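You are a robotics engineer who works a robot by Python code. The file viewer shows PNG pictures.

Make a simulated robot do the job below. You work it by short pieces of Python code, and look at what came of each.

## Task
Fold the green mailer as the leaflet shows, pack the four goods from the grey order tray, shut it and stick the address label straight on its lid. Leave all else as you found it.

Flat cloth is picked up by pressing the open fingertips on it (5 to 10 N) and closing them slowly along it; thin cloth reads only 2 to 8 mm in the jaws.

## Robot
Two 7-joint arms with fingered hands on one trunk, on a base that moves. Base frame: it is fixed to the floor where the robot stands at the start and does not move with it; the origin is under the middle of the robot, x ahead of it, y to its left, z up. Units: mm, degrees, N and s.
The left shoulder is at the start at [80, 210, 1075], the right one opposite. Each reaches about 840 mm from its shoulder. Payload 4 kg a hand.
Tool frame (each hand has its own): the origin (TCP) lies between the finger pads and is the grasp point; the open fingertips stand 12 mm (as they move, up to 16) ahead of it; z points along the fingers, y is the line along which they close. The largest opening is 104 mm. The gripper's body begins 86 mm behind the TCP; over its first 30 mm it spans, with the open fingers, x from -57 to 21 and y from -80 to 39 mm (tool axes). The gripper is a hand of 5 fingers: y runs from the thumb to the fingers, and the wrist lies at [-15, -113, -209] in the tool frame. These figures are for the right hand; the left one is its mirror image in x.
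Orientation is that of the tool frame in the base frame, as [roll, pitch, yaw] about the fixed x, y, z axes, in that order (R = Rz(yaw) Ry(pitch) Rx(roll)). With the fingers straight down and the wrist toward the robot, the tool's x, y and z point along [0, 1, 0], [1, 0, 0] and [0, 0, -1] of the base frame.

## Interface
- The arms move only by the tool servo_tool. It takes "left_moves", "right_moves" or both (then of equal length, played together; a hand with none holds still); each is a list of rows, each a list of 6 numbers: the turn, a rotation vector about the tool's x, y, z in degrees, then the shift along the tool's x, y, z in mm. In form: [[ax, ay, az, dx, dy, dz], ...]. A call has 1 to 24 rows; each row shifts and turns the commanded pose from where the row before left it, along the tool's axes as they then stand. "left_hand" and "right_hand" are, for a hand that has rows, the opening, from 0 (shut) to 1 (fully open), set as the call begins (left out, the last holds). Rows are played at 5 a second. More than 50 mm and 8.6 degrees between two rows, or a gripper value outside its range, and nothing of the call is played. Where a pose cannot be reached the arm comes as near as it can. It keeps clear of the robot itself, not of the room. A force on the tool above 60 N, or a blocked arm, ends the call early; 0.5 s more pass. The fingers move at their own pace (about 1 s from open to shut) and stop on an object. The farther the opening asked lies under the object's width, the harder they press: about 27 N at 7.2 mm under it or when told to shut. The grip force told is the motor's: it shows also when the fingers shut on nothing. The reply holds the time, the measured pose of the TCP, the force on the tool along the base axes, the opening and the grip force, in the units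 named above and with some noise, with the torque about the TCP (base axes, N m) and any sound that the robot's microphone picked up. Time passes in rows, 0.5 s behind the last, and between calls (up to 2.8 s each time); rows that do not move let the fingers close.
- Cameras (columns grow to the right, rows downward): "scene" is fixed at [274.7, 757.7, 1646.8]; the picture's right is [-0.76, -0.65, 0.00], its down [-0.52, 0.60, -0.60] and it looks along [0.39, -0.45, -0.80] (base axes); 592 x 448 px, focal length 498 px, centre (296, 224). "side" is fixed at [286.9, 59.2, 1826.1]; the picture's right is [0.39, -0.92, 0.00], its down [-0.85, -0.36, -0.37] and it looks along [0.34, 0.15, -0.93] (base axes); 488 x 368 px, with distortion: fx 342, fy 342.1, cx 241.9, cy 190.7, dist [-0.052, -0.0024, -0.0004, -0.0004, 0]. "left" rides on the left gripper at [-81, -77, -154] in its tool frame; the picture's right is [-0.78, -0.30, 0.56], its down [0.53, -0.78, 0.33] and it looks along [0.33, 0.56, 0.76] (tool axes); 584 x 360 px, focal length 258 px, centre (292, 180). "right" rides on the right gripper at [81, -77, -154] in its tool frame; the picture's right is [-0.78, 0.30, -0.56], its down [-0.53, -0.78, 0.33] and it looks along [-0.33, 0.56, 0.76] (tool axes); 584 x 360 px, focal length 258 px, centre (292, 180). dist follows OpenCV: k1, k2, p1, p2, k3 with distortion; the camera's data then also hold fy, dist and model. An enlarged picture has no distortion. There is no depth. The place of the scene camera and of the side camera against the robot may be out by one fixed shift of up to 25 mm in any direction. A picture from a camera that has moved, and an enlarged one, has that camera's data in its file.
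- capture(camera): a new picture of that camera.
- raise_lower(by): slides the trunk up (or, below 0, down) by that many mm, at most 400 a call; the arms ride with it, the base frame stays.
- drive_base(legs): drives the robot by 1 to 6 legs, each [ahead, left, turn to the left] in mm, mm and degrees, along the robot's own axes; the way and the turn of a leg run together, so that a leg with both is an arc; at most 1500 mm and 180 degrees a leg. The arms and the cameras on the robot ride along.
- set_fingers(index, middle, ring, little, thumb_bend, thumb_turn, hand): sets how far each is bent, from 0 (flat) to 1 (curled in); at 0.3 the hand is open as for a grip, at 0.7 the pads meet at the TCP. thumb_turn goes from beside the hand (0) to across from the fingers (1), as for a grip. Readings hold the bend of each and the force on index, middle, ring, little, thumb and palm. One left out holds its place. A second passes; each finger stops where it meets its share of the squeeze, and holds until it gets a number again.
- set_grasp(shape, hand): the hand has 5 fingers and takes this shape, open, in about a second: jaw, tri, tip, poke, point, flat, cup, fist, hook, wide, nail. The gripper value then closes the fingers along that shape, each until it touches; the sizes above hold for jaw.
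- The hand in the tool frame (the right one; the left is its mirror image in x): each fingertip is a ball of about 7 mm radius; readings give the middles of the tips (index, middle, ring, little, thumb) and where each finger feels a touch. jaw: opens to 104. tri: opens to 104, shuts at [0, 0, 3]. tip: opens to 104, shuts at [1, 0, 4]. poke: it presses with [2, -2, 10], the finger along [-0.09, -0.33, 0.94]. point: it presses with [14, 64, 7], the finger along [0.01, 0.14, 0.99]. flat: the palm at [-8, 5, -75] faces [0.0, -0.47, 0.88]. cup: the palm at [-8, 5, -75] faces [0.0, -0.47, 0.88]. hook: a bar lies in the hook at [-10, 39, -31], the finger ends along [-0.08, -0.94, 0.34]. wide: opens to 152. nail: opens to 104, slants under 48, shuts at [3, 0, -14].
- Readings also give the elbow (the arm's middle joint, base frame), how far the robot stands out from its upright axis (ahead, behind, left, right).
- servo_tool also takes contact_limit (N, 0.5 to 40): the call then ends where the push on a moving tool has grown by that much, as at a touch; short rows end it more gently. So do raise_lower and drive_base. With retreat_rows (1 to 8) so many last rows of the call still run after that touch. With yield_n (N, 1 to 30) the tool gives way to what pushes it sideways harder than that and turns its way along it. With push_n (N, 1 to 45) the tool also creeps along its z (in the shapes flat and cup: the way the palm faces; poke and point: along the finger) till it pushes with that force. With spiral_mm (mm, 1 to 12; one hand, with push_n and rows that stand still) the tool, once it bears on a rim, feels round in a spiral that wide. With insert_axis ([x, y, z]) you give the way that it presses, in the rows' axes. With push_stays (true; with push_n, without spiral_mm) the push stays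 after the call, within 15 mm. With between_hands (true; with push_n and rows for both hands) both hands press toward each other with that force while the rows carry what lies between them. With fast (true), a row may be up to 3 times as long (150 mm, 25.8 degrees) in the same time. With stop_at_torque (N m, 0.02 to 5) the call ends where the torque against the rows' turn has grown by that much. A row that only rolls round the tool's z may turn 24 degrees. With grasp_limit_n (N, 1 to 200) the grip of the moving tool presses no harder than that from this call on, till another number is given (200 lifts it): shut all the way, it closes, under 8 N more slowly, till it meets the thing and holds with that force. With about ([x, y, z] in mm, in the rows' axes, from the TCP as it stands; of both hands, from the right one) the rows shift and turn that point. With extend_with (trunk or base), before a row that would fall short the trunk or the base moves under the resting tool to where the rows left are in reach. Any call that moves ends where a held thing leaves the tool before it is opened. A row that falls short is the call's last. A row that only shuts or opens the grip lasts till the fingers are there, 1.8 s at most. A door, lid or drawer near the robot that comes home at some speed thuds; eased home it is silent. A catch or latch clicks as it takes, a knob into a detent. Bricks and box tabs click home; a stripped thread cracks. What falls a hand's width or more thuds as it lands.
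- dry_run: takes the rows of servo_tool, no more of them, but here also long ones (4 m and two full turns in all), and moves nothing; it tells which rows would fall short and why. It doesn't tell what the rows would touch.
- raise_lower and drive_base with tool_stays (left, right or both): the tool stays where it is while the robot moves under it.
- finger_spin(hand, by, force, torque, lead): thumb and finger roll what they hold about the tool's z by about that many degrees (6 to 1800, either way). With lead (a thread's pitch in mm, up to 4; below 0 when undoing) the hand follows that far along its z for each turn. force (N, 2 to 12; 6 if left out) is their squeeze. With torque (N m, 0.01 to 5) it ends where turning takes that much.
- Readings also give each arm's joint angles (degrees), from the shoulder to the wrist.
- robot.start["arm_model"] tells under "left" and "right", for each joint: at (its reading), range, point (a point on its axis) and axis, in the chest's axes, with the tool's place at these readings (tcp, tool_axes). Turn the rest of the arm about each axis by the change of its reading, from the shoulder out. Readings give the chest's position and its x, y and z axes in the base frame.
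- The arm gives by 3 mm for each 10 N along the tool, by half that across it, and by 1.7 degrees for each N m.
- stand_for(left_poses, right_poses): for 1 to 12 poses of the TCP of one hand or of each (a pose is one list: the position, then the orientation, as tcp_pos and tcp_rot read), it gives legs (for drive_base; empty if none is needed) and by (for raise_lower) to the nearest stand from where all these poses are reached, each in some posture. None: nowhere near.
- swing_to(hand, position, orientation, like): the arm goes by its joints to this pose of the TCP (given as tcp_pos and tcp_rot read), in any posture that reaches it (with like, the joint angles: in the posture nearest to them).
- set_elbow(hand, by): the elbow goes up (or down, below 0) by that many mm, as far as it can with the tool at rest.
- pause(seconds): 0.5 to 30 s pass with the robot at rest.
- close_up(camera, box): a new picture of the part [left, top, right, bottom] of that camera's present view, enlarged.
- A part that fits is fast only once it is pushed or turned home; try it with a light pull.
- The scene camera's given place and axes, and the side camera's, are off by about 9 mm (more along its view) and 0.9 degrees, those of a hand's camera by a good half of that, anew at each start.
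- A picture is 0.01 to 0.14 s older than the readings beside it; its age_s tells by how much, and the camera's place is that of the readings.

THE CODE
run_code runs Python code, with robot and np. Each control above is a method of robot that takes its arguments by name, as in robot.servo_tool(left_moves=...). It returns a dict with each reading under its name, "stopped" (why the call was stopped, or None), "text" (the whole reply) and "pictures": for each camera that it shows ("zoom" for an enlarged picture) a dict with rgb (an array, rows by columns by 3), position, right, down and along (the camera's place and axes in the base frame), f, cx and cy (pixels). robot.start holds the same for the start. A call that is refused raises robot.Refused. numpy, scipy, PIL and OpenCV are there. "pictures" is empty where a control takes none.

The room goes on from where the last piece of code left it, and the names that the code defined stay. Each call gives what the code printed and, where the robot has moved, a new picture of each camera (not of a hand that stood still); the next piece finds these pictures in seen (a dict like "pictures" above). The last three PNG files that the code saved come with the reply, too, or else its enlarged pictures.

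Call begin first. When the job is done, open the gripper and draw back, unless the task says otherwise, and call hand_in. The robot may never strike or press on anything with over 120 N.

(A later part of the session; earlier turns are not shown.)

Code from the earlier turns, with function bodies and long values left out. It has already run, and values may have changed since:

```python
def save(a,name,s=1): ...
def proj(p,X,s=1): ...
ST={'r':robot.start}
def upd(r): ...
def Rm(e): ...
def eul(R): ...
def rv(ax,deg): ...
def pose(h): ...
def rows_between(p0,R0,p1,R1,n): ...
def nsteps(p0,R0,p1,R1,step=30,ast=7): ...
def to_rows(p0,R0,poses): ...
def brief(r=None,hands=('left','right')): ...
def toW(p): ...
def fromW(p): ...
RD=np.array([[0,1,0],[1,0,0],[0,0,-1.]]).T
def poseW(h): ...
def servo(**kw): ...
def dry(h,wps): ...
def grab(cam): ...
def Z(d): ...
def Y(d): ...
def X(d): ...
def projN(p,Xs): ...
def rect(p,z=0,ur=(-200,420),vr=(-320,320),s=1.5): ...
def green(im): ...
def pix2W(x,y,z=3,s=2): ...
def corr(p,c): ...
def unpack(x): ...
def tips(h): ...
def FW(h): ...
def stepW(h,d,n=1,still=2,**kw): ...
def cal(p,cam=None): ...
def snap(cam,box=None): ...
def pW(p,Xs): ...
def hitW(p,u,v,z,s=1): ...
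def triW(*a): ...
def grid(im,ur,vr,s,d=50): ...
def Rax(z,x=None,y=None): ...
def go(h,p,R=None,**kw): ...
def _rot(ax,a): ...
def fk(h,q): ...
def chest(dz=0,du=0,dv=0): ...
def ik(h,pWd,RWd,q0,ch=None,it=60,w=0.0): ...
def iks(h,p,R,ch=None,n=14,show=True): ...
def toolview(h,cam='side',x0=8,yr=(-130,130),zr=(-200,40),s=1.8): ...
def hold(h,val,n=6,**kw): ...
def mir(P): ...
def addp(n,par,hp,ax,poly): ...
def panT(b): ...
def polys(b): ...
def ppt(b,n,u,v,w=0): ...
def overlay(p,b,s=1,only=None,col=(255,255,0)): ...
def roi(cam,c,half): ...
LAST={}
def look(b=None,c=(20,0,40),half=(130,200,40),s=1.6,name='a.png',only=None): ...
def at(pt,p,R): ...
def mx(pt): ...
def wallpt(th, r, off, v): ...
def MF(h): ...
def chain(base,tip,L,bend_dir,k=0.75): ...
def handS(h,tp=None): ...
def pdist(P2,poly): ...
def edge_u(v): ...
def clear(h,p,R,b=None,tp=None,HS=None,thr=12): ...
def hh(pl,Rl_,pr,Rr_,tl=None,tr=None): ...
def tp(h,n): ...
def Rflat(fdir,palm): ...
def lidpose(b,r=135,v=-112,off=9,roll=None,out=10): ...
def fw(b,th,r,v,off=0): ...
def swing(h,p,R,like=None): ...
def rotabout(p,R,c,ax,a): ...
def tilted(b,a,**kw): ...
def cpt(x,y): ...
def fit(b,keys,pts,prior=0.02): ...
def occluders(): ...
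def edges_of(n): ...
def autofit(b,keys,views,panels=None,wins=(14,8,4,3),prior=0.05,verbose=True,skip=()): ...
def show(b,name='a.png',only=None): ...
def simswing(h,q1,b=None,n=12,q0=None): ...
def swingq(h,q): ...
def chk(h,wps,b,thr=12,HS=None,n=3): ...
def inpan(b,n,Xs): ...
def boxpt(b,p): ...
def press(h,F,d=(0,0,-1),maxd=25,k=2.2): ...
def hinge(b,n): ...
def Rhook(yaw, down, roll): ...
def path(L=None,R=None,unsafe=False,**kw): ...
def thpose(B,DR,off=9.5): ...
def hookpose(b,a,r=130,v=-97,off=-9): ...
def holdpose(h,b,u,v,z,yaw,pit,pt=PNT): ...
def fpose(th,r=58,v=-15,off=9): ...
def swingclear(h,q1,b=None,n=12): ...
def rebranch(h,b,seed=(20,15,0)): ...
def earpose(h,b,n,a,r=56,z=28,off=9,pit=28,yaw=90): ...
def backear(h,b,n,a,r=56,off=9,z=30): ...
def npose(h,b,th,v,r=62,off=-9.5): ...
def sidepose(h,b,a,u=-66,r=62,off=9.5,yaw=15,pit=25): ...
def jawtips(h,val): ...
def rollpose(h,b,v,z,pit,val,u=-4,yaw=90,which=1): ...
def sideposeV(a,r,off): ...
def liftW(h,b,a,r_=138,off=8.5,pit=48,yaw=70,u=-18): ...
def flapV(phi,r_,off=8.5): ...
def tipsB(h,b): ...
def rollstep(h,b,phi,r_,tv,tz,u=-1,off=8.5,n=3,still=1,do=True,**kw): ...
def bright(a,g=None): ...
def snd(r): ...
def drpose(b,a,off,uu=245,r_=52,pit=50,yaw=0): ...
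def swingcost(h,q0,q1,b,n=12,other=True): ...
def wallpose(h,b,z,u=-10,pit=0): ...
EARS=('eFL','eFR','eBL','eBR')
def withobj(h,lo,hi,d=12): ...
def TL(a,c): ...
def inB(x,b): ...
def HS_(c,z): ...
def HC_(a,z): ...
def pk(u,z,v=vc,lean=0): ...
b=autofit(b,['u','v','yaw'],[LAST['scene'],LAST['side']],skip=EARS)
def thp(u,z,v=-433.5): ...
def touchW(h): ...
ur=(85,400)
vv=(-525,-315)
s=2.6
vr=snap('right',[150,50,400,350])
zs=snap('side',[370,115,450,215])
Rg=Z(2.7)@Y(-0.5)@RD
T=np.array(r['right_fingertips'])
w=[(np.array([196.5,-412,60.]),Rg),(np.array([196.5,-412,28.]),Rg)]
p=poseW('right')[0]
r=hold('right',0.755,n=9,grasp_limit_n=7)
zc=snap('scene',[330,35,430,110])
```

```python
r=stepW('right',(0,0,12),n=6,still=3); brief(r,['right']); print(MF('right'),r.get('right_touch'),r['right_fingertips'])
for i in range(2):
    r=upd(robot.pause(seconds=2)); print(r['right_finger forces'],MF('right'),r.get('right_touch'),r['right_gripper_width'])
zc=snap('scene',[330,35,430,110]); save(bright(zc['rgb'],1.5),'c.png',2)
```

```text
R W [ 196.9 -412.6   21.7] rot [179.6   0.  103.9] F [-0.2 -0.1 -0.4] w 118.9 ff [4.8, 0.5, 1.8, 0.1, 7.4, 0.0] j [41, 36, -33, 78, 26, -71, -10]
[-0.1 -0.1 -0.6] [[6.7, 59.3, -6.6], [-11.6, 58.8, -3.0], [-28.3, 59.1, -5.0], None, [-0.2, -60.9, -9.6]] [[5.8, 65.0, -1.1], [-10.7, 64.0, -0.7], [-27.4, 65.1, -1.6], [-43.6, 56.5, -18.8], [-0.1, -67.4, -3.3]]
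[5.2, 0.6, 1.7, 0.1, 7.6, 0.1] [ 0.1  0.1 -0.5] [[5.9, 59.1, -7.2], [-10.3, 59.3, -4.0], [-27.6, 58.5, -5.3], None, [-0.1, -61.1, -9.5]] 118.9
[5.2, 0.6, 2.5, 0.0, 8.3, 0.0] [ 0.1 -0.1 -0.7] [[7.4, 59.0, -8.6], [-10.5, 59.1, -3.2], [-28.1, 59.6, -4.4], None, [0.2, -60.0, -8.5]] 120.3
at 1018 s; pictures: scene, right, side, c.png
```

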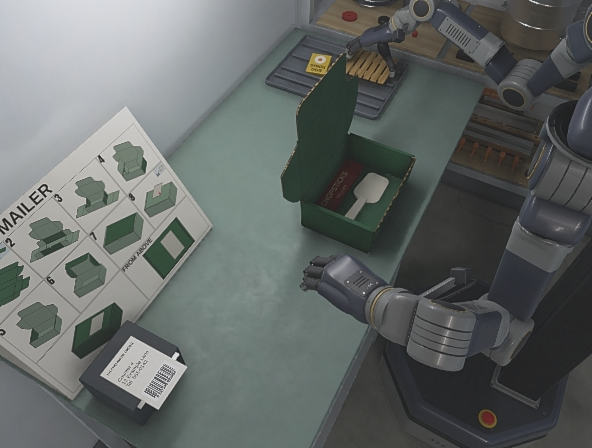

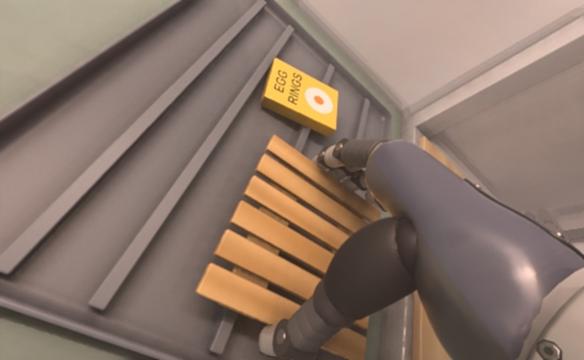

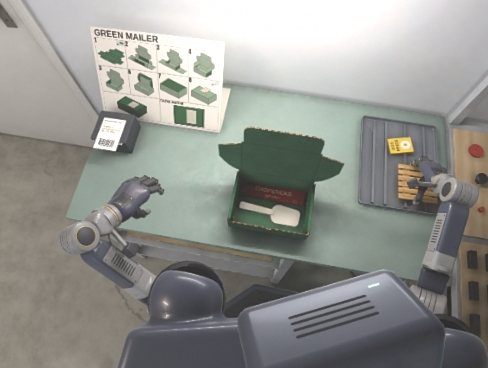

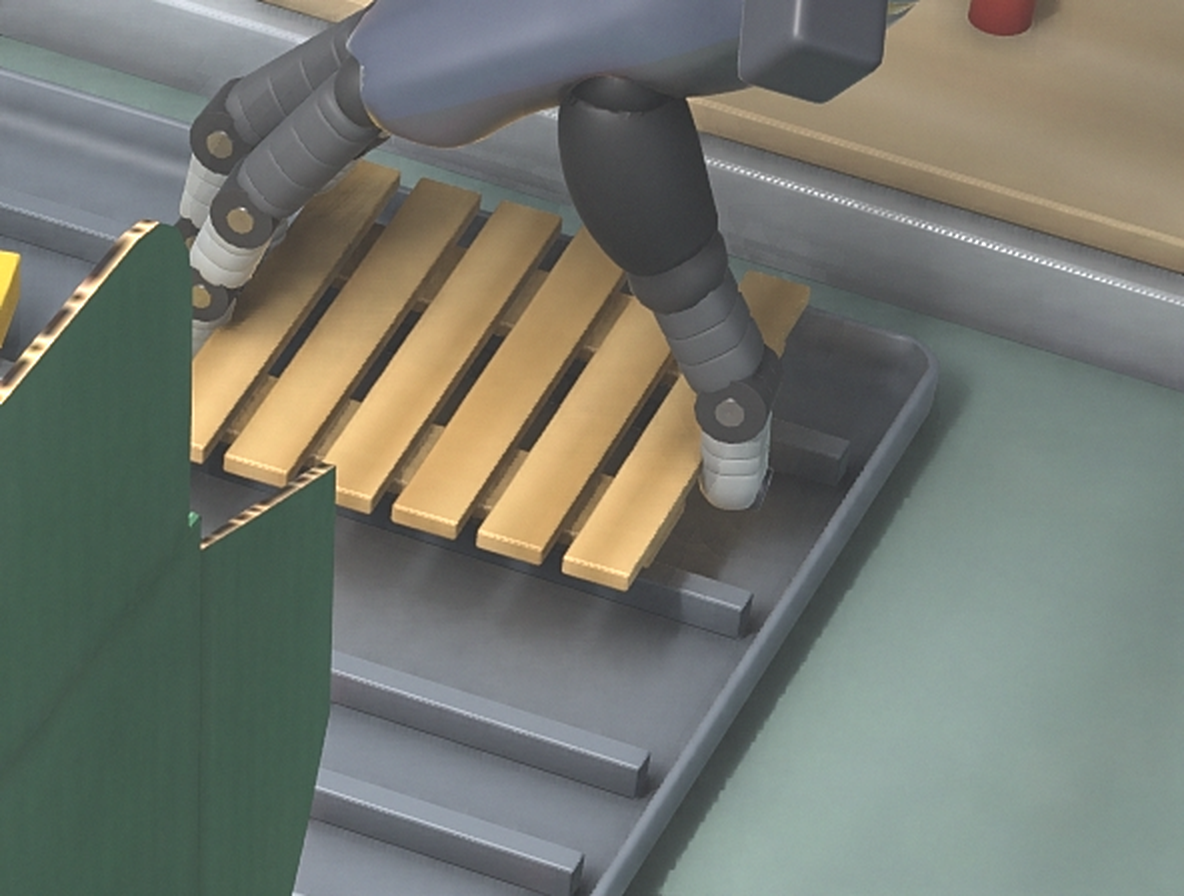

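```python
HSo=withobj('right',(-70,-60,-9),(50,60,1))
Rp=Z(b['yaw']+90)@RD
w=[(np.array([196,-410,50.]),Z(2.7)@RD),(np.array([150,-340,100.]),Z(5)@RD),(np.array([30,-270,115.]),Z(40)@RD),(np.array([-10,-130,118.]),Z(75)@RD),(boxpt(b,(-8,-5,105)),Rp)]
ok=chk('right',w,b,thr=25,HS=HSo,n=6)
if ok:
    for x in w:
        r=path(R=[x],step=14,ast=4); print(toW(r['right_elbow']).round(),r['right_joint angles'],r['right_finger forces'],r.get('right_touch'))
        if r['stopped']: break
    look(b)
```

```text
right every row is in reach | {'table': (19.6, 'mid3', [197.0, -412.0, 26.0]), 'tray': (-0.4, 'mid3', [197.0, -412.0, 26.0]), 'DR': (23.5, 'obj', [3.0, -177.0, 117.0]), 'lid': (22.2, 'obj', [13.0, 18.0, 105.0])}
[-191. -410.  130.] [40.7, 38.2, -32.3, 80.4, 26.2, -75.4, -7.8] [5.5, 0.4, 2.2, 0.0, 8.4, 0.0] [[6.0, 58.6, -8.2], [-10.5, 59.0, -2.5], [-26.7, 58.7, -4.2], None, [0.3, -60.8, -8.9]]
[-195. -397.  120.] [37.7, 35.3, -34.2, 97.8, 22.9, -89.1, 0.8] [5.4, 0.7, 2.2, 0.0, 8.3, 0.1] [[6.0, 58.5, -6.6], [-10.8, 59.3, -3.1], [-27.0, 58.0, -4.3], None, [0.5, -61.0, -8.6]]
[-241. -379.   98.] [45.9, 25.5, -37.7, 117.3, 42.7, -103.1, -24.1] [5.1, 0.4, 2.4, 0.1, 8.0, 0.0] [[6.9, 59.0, -6.1], [-9.9, 59.5, -1.4], [-27.3, 58.5, -4.0], None, [-0.4, -61.5, -7.9]]
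[-190. -372.  113.] [29.1, 32.0, -45.9, 113.8, 54.6, -101.7, -28.8] [5.3, 0.5, 2.0, 0.1, 7.7, 0.0] [[5.8, 59.2, -7.5], [-10.8, 58.9, -4.3], [-28.1, 59.8, -4.1], None, [0.1, -61.5, -8.3]]
[-109. -310.  157.] [2.3, 45.8, -47.6, 89.9, 57.9, -87.5, -31.5] [5.1, 0.4, 2.1, 0.0, 7.7, 0.1] [[7.3, 59.0, -5.7], [-9.9, 58.6, -2.3], [-28.0, 59.7, -4.0], None, [-0.1, -61.0, -7.8]]
at 1028 s; pictures: scene, right, side, a.png
```

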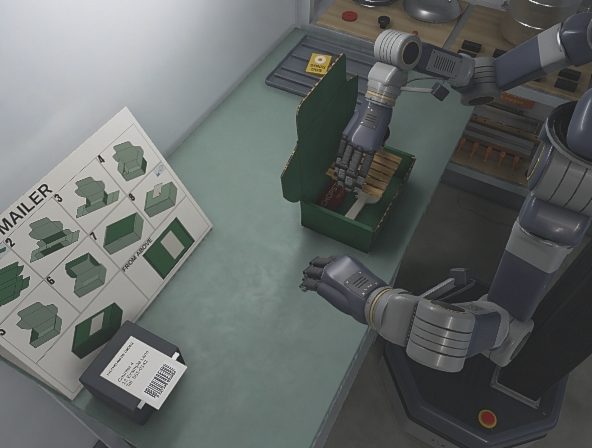

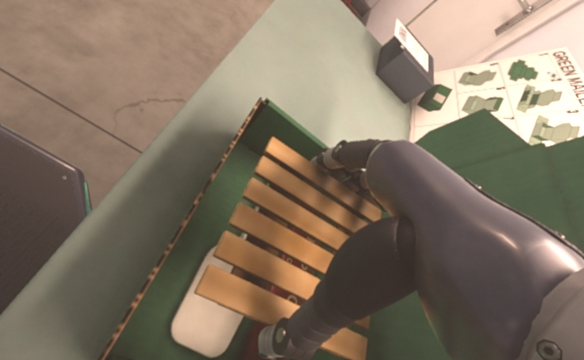

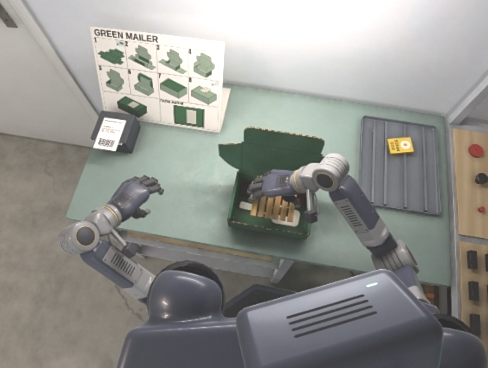

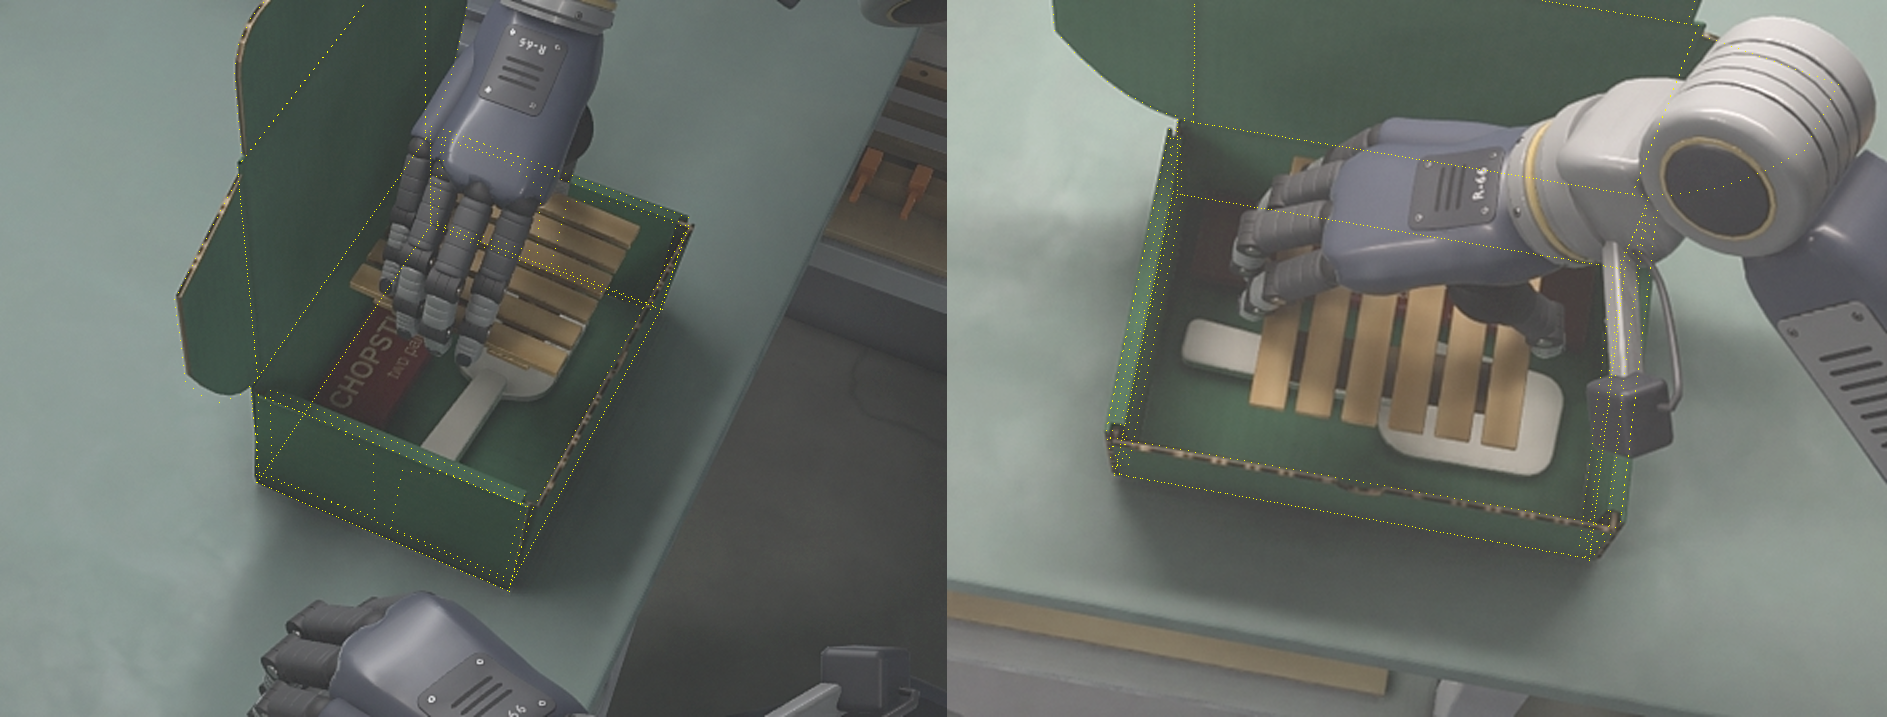

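```python
x,e=TL((557,362),(1250,404)); print('front-left',inB(x,b),e); x2,e=TL((639,226),(1518,449)); print('front-right',inB(x2,b),e); x3,e=TL((350,284),(1295,156)); print('back-left',inB(x3,b),e); pt=inB(poseW('right')[0],b); print(pt)
du=71.5-inB(x3,b)[0]; print('shift',du); du=float(np.clip(du,0,11))
ut=pt[0]+du
w=[(boxpt(b,(ut-2,-5,70)),Rp),(boxpt(b,(ut,-5,36)),Rp)]
chk('right',w+[(boxpt(b,(ut,-5,19)),Rp)],b,thr=14,HS=HSo)
r=path(R=w,step=8,contact_limit=3); brief(r,['right'])
if not r['stopped']:
    r=path(R=[(boxpt(b,(ut,-5,13)),Rp)],step=2,contact_limit=2); brief(r,['right']); print(tipsB('right',b).tolist(),r.get('right_touch'))
look(b)
```

```text
front-left [-63.5  52.6 114.9] [1.8 1.8]
front-right [-62.4 -67.2 108.9] [0.2 0.2]
back-left [ 56.7  53.4 114.5] [0.5 0.5]
[ -8.5  -4.6 102.2]
shift 14.799999999999997
right every row is in reach | {'B': (3.6, 'obj', [23.0, 18.0, 19.0]), 'lid': (11.4, 'obj', [21.0, 18.0, 70.0]), 'base': (9.2, 'mid3', [23.0, 18.0, 19.0]), 'table': (12.0, 'mid3', [23.0, 18.0, 19.0])}
R W [21.5 18.1 37.8] rot [-179.9    0.2 -167.5] F [ 0.3  0.6 -0.7] w 118.4 ff [5.3, 0.7, 1.9, 0.1, 7.7, 0.0] j [4, 40, -51, 84, 56, -80, -39]
extra {'stopped in row 13 (right hand)': "the force on the tool changed by as much as was asked; the commanded pose now lies on the row's line, as far along as the tool got"}
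STOP stopped in row 13 (right hand): the force on the tool changed by as much as was asked; the commanded pose now lies on the row's line, as far along as the tool got
R W [24.5 18.  18.3] rot [ 179.6    0.  -167.5] F [-0.1  0.5 -1.4] w 120.1 ff [5.3, 0.5, 2.1, 0.0, 7.4, 0.0] j [4, 38, -51, 81, 55, -77, -42]
STOPPED: stopped in row 13 (right hand): the force on the tool changed by as much as was asked; the commanded pose now lies on the row's line, as far along as the tool got
[[-2.5, 60.3, 19.9], [14.8, 59.9, 18.5], [31.2, 59.2, 21.1], [47.2, 52.3, 37.7], [4.0, -71.9, 21.3]] [[7.7, 58.7, -6.6], [-10.4, 59.1, -3.1], [-27.8, 59.7, -2.2], None, [0.0, -60.6, -9.3]]
at 1035 s; pictures: scene, right, side, a.png
```

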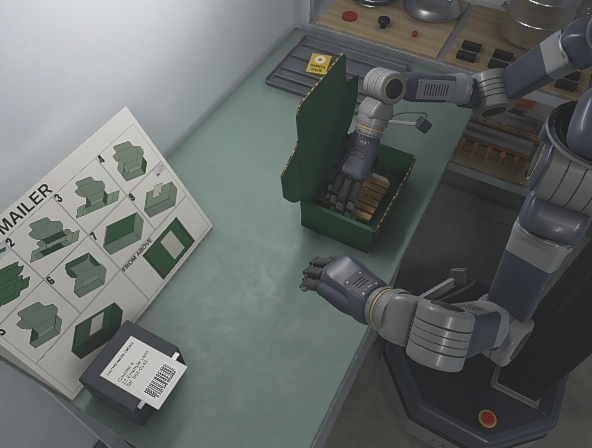

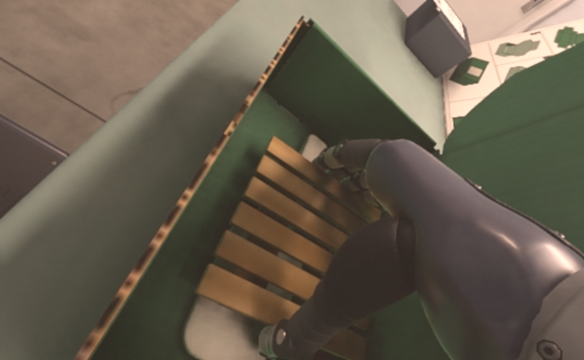

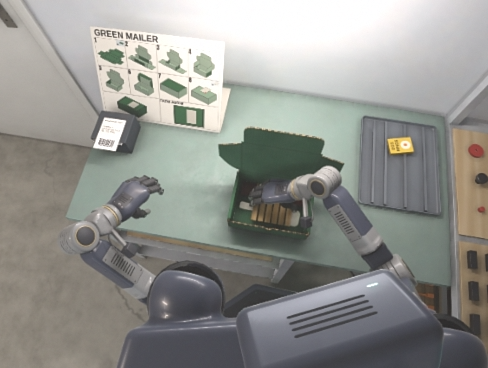

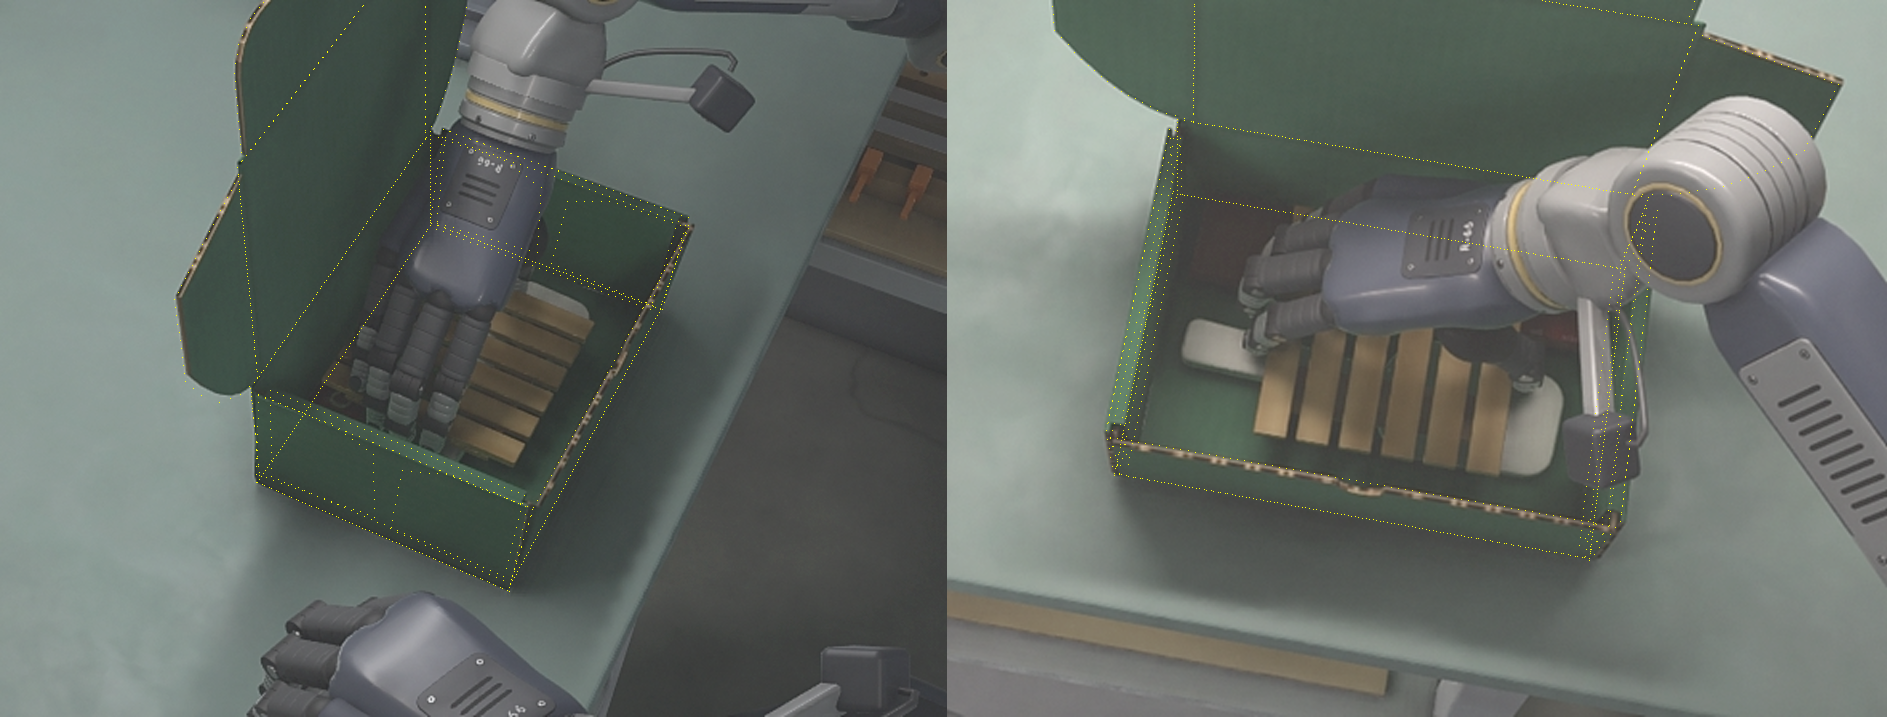

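```python
r=stepW('right',(0,0,1.2),n=1,still=0); r=stepW('right',Z(b['yaw'])@np.array([3.5,0,0]),n=3,still=0); r=stepW('right',(0,0,-1),n=1,still=1)
r=hold('right',0.86,n=6); print(snd(r)); r=stepW('right',(-2,0,22),n=5,still=0); r=stepW('right',(-10,0,80),n=4,still=0)
w=[(np.array([-10,-130,125.]),Z(75)@RD),(np.array([30,-270,115.]),Z(40)@RD),(np.array([170,-330,100.]),Z(15)@RD)]
if chk('right',w,b,thr=25): r=path(R=w); print(toW(r['right_elbow']))
r=upd(robot.set_grasp(shape='jaw',hand='right')); r=hold('right',0.75,n=4)
w=[(np.array([300,-360,80.]),Z(14)@RD)]
if chk('right',w,b,thr=25): r=path(R=w); print(toW(r['right_elbow']))
look(b); b=autofit(b,['u','v','yaw'],[LAST['scene'],LAST['side']],skip=EARS);show(b)
vr=snap('right',[180,130,400,360]); zc2=snap('scene',[290,25,370,90]); save(vr['rgb'],'b.png',2); save(bright(zc2['rgb'],1.5),'c.png',2)
```

```text
['t: 1038.9']
right every row is in reach | {}
[-180.8 -402.9  131.1]
right every row is in reach | {}
[ -98.1 -403.2  200.8]
{'u': 20.1, 'v': 23.0, 'yaw': 1.6} n 489 med 0.66
at 1049 s; pictures: scene, right, side, a.png, b.png, c.png
```

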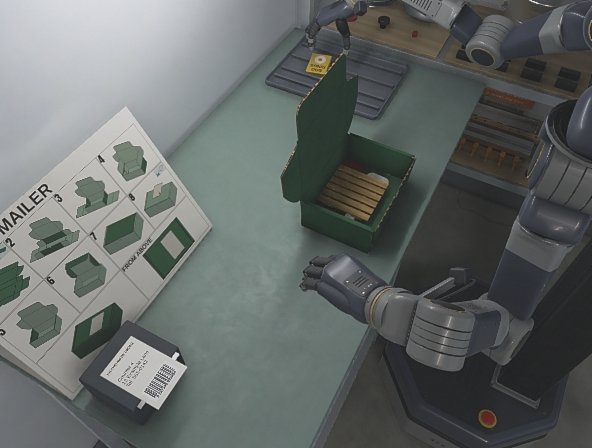

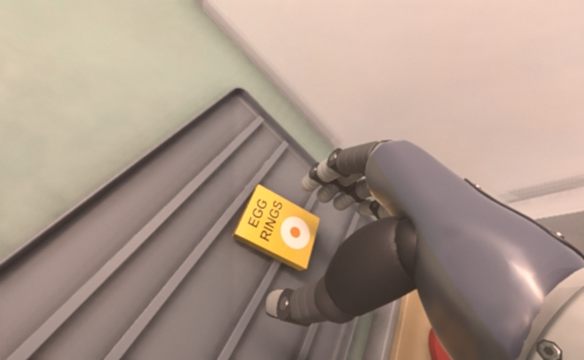

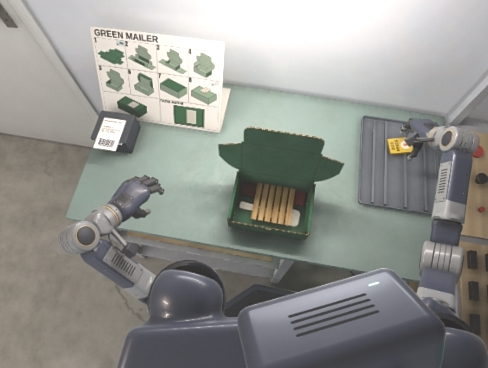

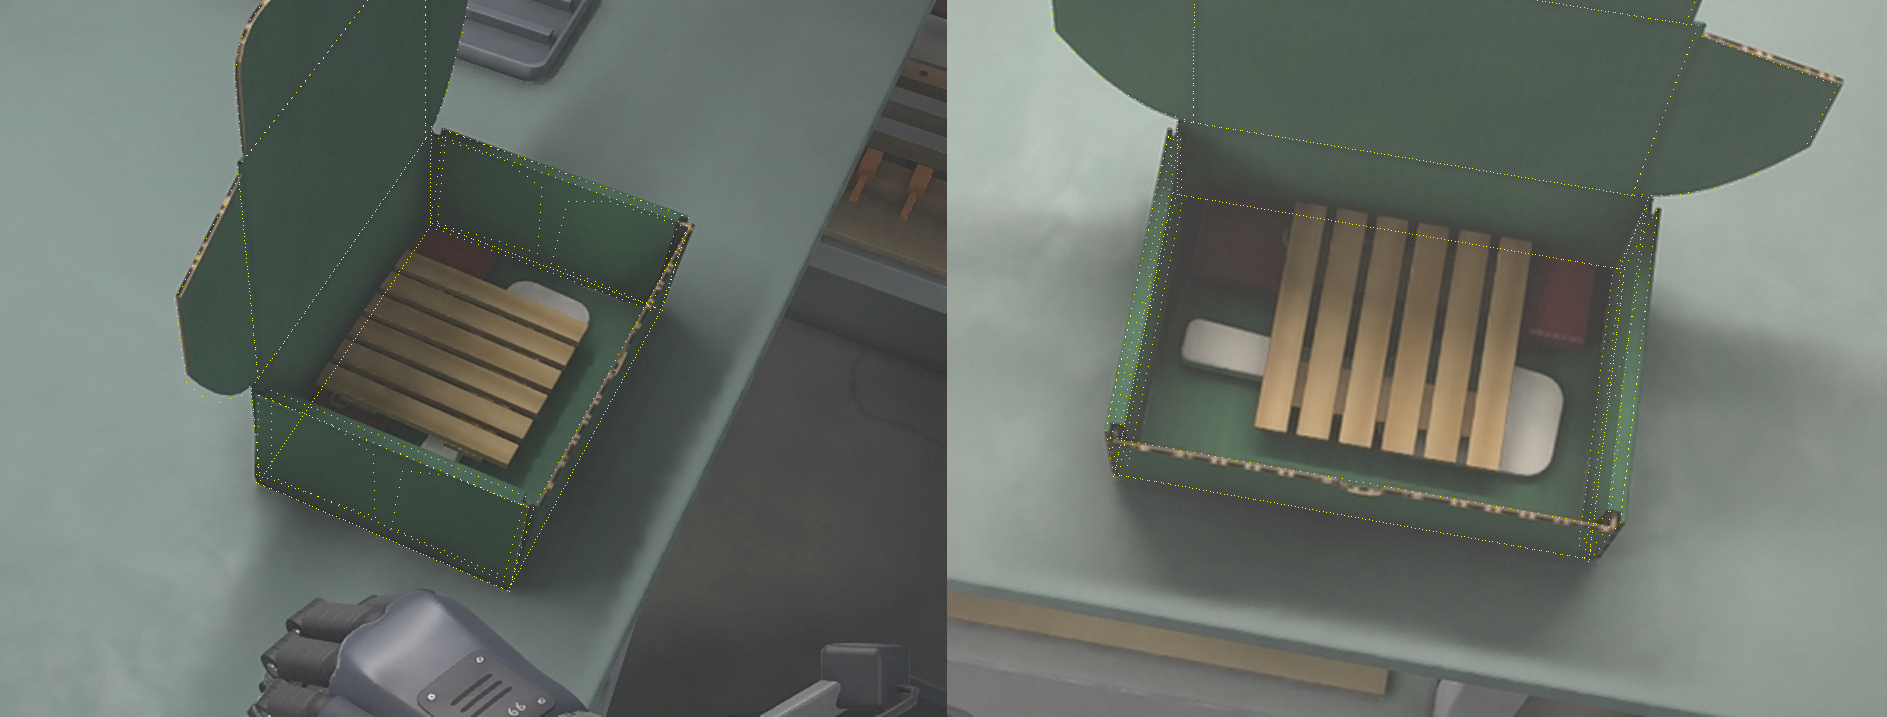

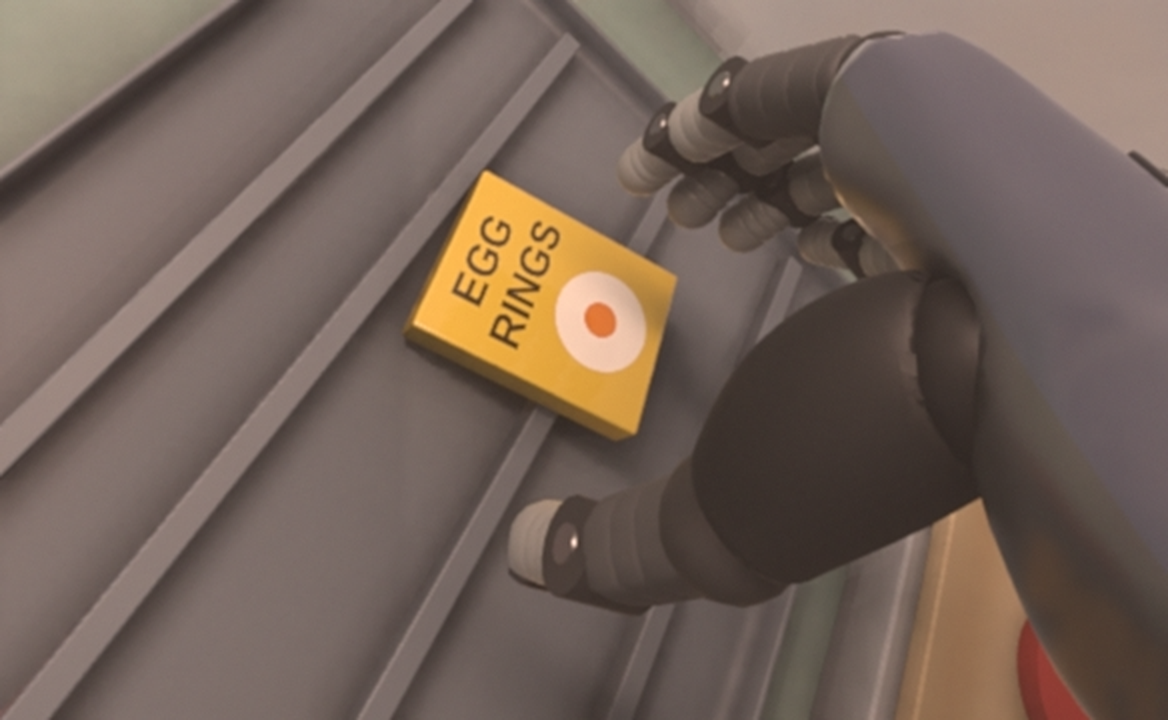

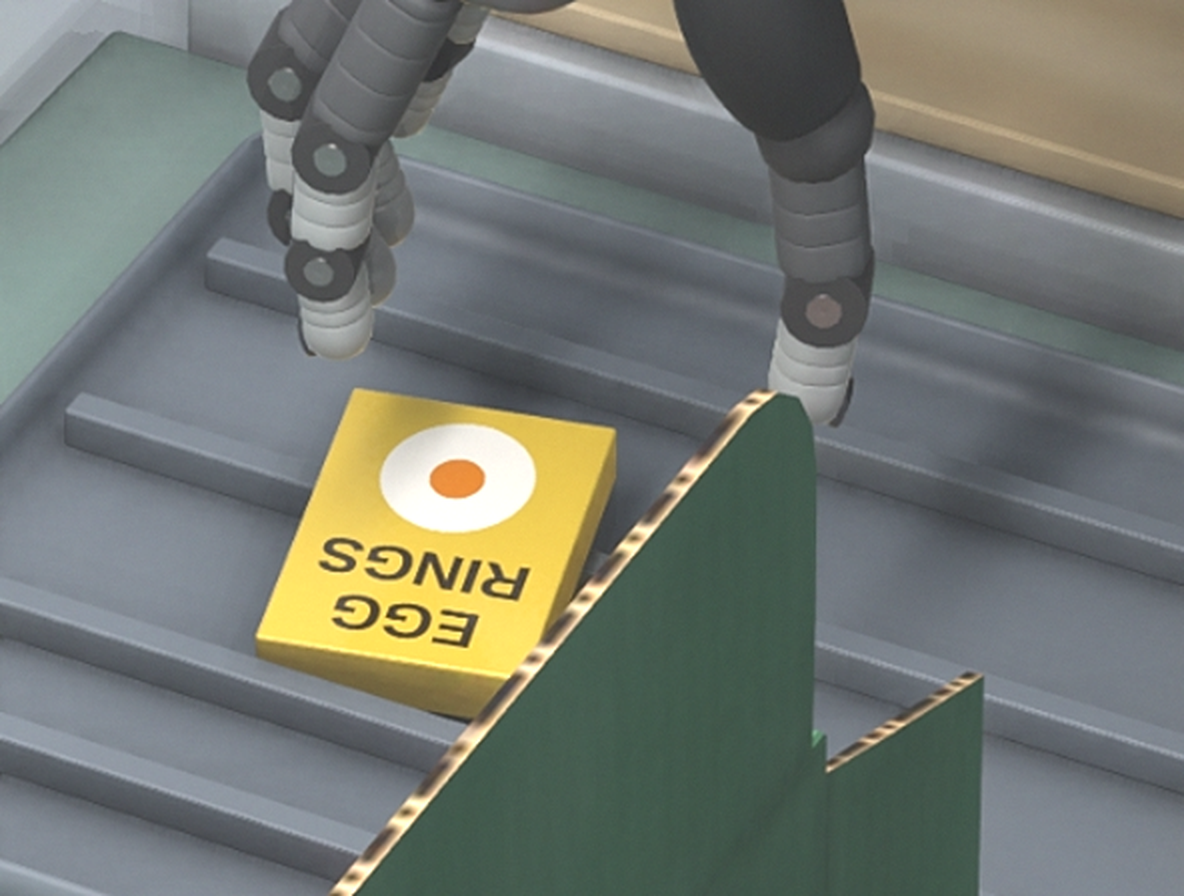

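```python
ebl=triW((vr,486,172,2),(zc2,256,638,2));ebr=triW((vr,677,277,2),(zc2,355,389,2));efr=triW((vr,636,433,2),(zc2,615,429,2))
print(ebl,ebr,efr); ebl,ebr,efr=ebl[0],ebr[0],efr[0]
ec=(ebl+efr)/2; ex=ebl-ebr; ex/=np.linalg.norm(ex); ey=ebr-efr; ey-=ex*(ey@ex); ey/=np.linalg.norm(ey); ez=np.cross(ex,ey); print(ec,ex,ey,ez)
Re=np.c_[ex,ey,ez]
T=jawtips('right',0.55)
for dx in (12,8,4):
    p=ec+Re@np.array([dx,0,2.]); print(dx,p.round(1),(p+T@Re.T).round(1).tolist())
```

```text
(array([ 344.9, -322.9,   15.6]), array([1.1, 1.1])) (array([ 361.9, -394.7,   26.1]), array([1.3, 1.3])) (array([ 308.9, -408.9,   26.1]), array([1., 1.]))
[ 326.9 -365.9   20.8] [-0.2  1.  -0.1] [1.  0.2 0. ] [ 0.  -0.1 -1. ]
12 [ 324.2 -354.6   17.2] [[357.6, -341.0, 13.1], [361.5, -357.5, 14.9], [366.1, -372.7, 21.2], [368.2, -385.1, 39.0], [288.7, -363.4, 14.6]]
8 [ 325.1 -358.5   17.7] [[358.5, -344.9, 13.6], [362.4, -361.3, 15.5], [367.0, -376.5, 21.8], [369.1, -389.0, 39.6], [289.6, -367.3, 15.1]]
4 [ 326.  -362.3   18.3] [[359.4, -348.8, 14.2], [363.3, -365.2, 16.0], [367.9, -380.4, 22.3], [370.1, -392.8, 40.1], [290.5, -371.1, 15.7]]
at 1049 s; pictures: none, as the robot has not moved
```

```python
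pg=ec+Re@np.array([8,0,3.])
w=[(pg-Re[:,2]*35,Re),(pg-Re[:,2]*18,Re)]
r=path(R=w,rh=0.68); print(poseW('right')[0],r['right_joint angles'])
r=path(R=[(pg,Re)],step=2.5,contact_limit=2.5); print(poseW('right')[0],pg,tips('right').round(1).tolist(),r['right_finger forces'])
if np.linalg.norm(poseW('right')[0]-pg)<4:
    r=hold('right',0.42,n=8,grasp_limit_n=10); brief(r,['right']); print(r.get('right_touch'))
    r=stepW('right',(0,0,20),n=5,still=3); brief(r,['right']); print(MF('right'),r.get('right_touch'))
zc2=snap('scene',[290,25,370,90]); save(bright(zc2['rgb'],1.5),'c.png',2)
```

```text
[ 325.  -355.9   35. ] [20.9, 57.7, -34.0, 43.0, 29.2, -57.0, -14.9]
[ 323.5 -359.7   16.2] [ 325.2 -358.6   16.7] [[363.6, -345.0, 11.0], [367.0, -361.4, 14.5], [371.8, -376.3, 20.0], [376.1, -389.5, 35.4], [282.2, -370.4, 13.3]] [0.0, 0.0, 0.0, 0.0, 0.0, 0.0]
R W [ 323.7 -359.5   16.5] rot [179.8   8.2 114.2] F [ 0.4 -0.6  1.5] w 48.2 ff [5.5, 3.4, 1.2, 0.0, 9.3, 0.1] j [21, 56, -34, 41, 29, -54, -16]
[[6.5, 26.7, 4.7], [-10.2, 26.3, 4.2], [-27.0, 24.5, 0.1], None, [-0.1, -29.5, 3.0]]
R W [ 324.1 -358.9   37.3] rot [179.9   8.2 114.2] F [ 0.1  0.2 -0.3] w 48.1 ff [4.7, 3.5, 1.4, 0.1, 9.5, 0.0] j [21, 58, -34, 44, 29, -57, -15]
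[-0.3  0.7 -0.2] [[7.1, 25.3, 4.6], [-10.7, 25.5, 4.5], [-27.2, 26.4, 0.0], None, [0.0, -30.7, 3.2]]
at 1057 s; pictures: scene, right, side, c.png
```

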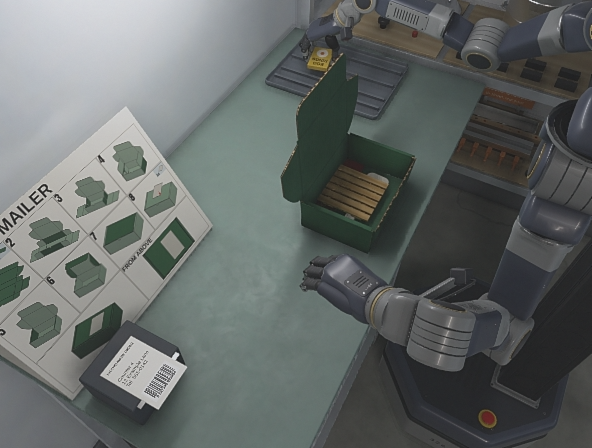

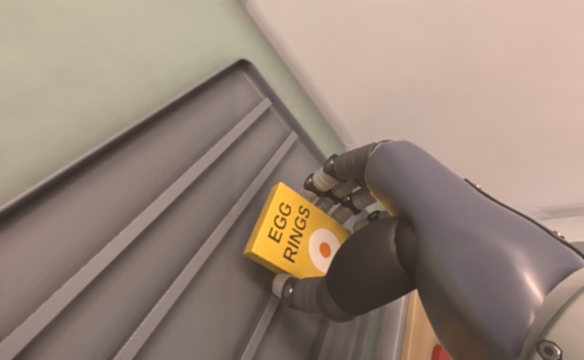

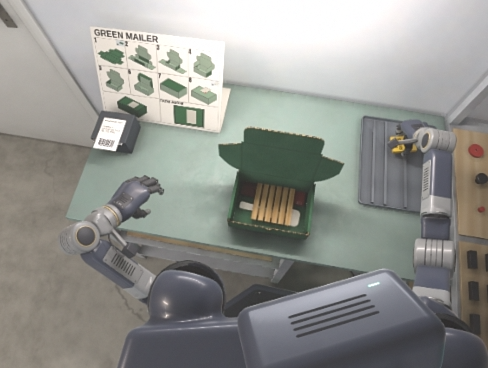

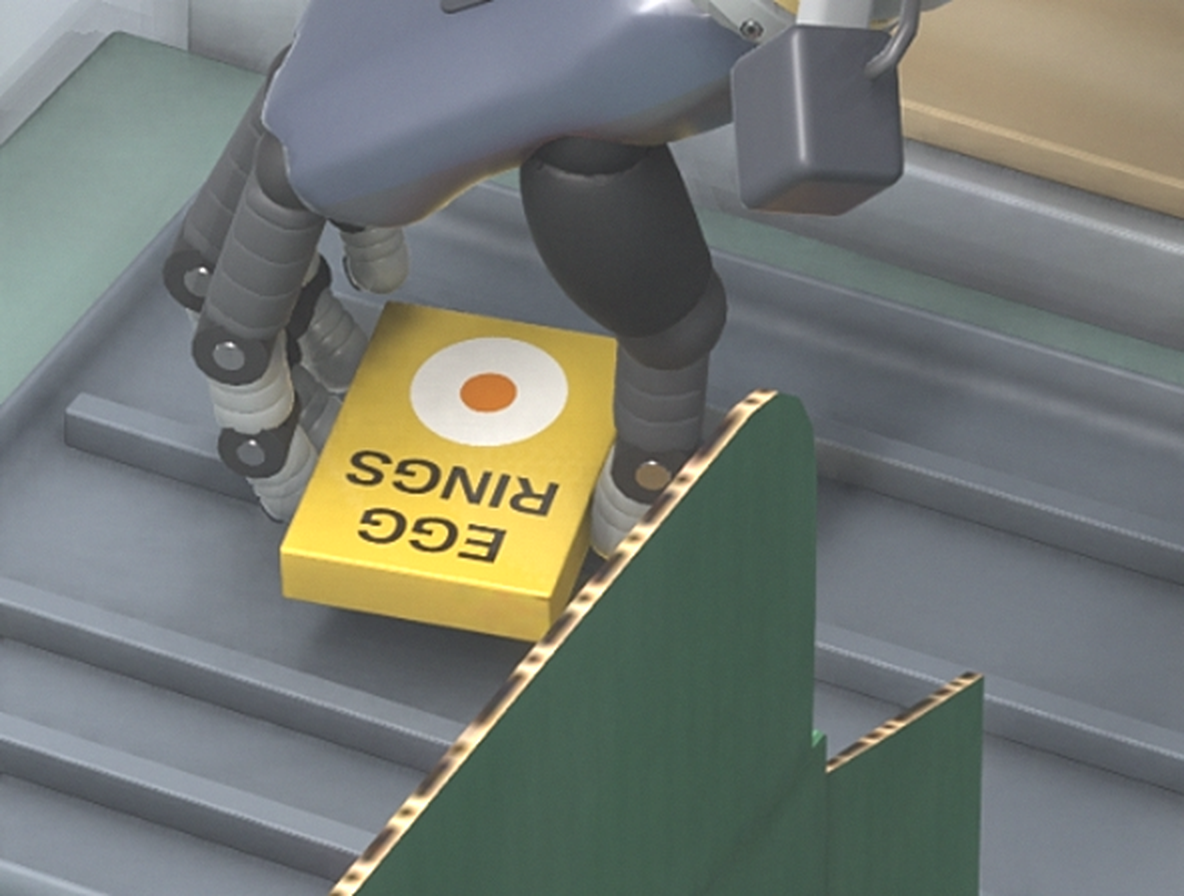

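```python
HSo=withobj('right',(-46,-29,-4),(30,27,12))
Rp=Z(b['yaw']+10)@RD
w=[(np.array([310,-350,70.]),Z(10)@RD),(np.array([180,-300,110.]),Z(10)@RD),(np.array([40,-260,120.]),Z(20)@RD),(np.array([0,-120,120.]),Z(20)@RD),(boxpt(b,(5,2,105)),Rp),(boxpt(b,(9,2,52)),Z(b['yaw']+2)@RD)]
ok=chk('right',w,b,thr=20,HS=HSo,n=6)
if ok:
    for x in w:
        r=path(R=[x],step=22,ast=6); print(toW(r['right_elbow']).round(),r['right_finger forces'])
        if r['stopped']: break
    if not r['stopped']:
        r=stepW('right',(0,0,-22),n=11,still=0,contact_limit=2); brief(r,['right']); print(tipsB('right',b).tolist())
        if r['stopped'] or poseW('right')[0][2]<38:
            r=hold('right',0.6,n=5); r=stepW('right',(-2,0,20),n=5,still=0); r=stepW('right',(-10,0,70),n=4,still=0)
            w=[(np.array([-20,-130,125.]),Z(25)@RD),(np.array([0,-270,125.]),Z(25)@RD)]
            if chk('right',w,b,thr=25): r=path(R=w); print(toW(r['right_elbow']))
look(b); b=autofit(b,['u','v','yaw'],[LAST['scene'],LAST['side']],skip=EARS);show(b)
```

```text
right every row is in reach | {'tray': (7.2, 'obj', [322.0, -357.0, 43.0]), 'lid': (12.7, 'mid1', [29.0, 25.0, 52.0]), 'B': (13.6, 'mid1', [29.0, 25.0, 52.0])}
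[ -94. -395.  199.] [5.7, 3.3, 1.0, 0.1, 9.8, 0.0]
[-162. -393.  138.] [5.7, 3.0, 0.6, 0.0, 9.5, 0.0]
[-242. -365.   93.] [5.1, 3.3, 1.1, 0.0, 9.7, 0.0]
[-201. -336.   99.] [5.6, 3.3, 0.7, 0.0, 9.6, 0.0]
[-126. -258.  143.] [5.1, 3.6, 0.9, 0.0, 9.5, 0.1]
[-146. -261.  128.] [5.1, 3.5, 0.8, 0.1, 9.5, 0.0]
extra {'stopped in row 11 (right hand)': "the force on the tool changed by as much as was asked; the commanded pose now lies on the row's line, as far along as the tool got"}
R W [30.5 23.3 35.8] rot [-179.9    0.   104.3] F [ 0.4 -1.1 -0.2] w 48.5 ff [5.5, 4.2, 0.7, 0.1, 9.4, 0.0] j [-14, 35, -53, 91, -5, -95, 62]
STOPPED: stopped in row 11 (right hand): the force on the tool changed by as much as was asked; the commanded pose now lies on the row's line, as far along as the tool got
[[41.4, 8.2, 32.0], [41.5, -10.7, 30.8], [42.8, -27.0, 35.5], [39.4, -42.2, 47.5], [-24.4, -1.8, 32.9]]
right every row is in reach | {}
[-267.4 -354.3   87.3]
{'u': 20.1, 'v': 23.0, 'yaw': 1.6} n 487 med 0.68
at 1077 s; pictures: scene, right, side, a.png
```

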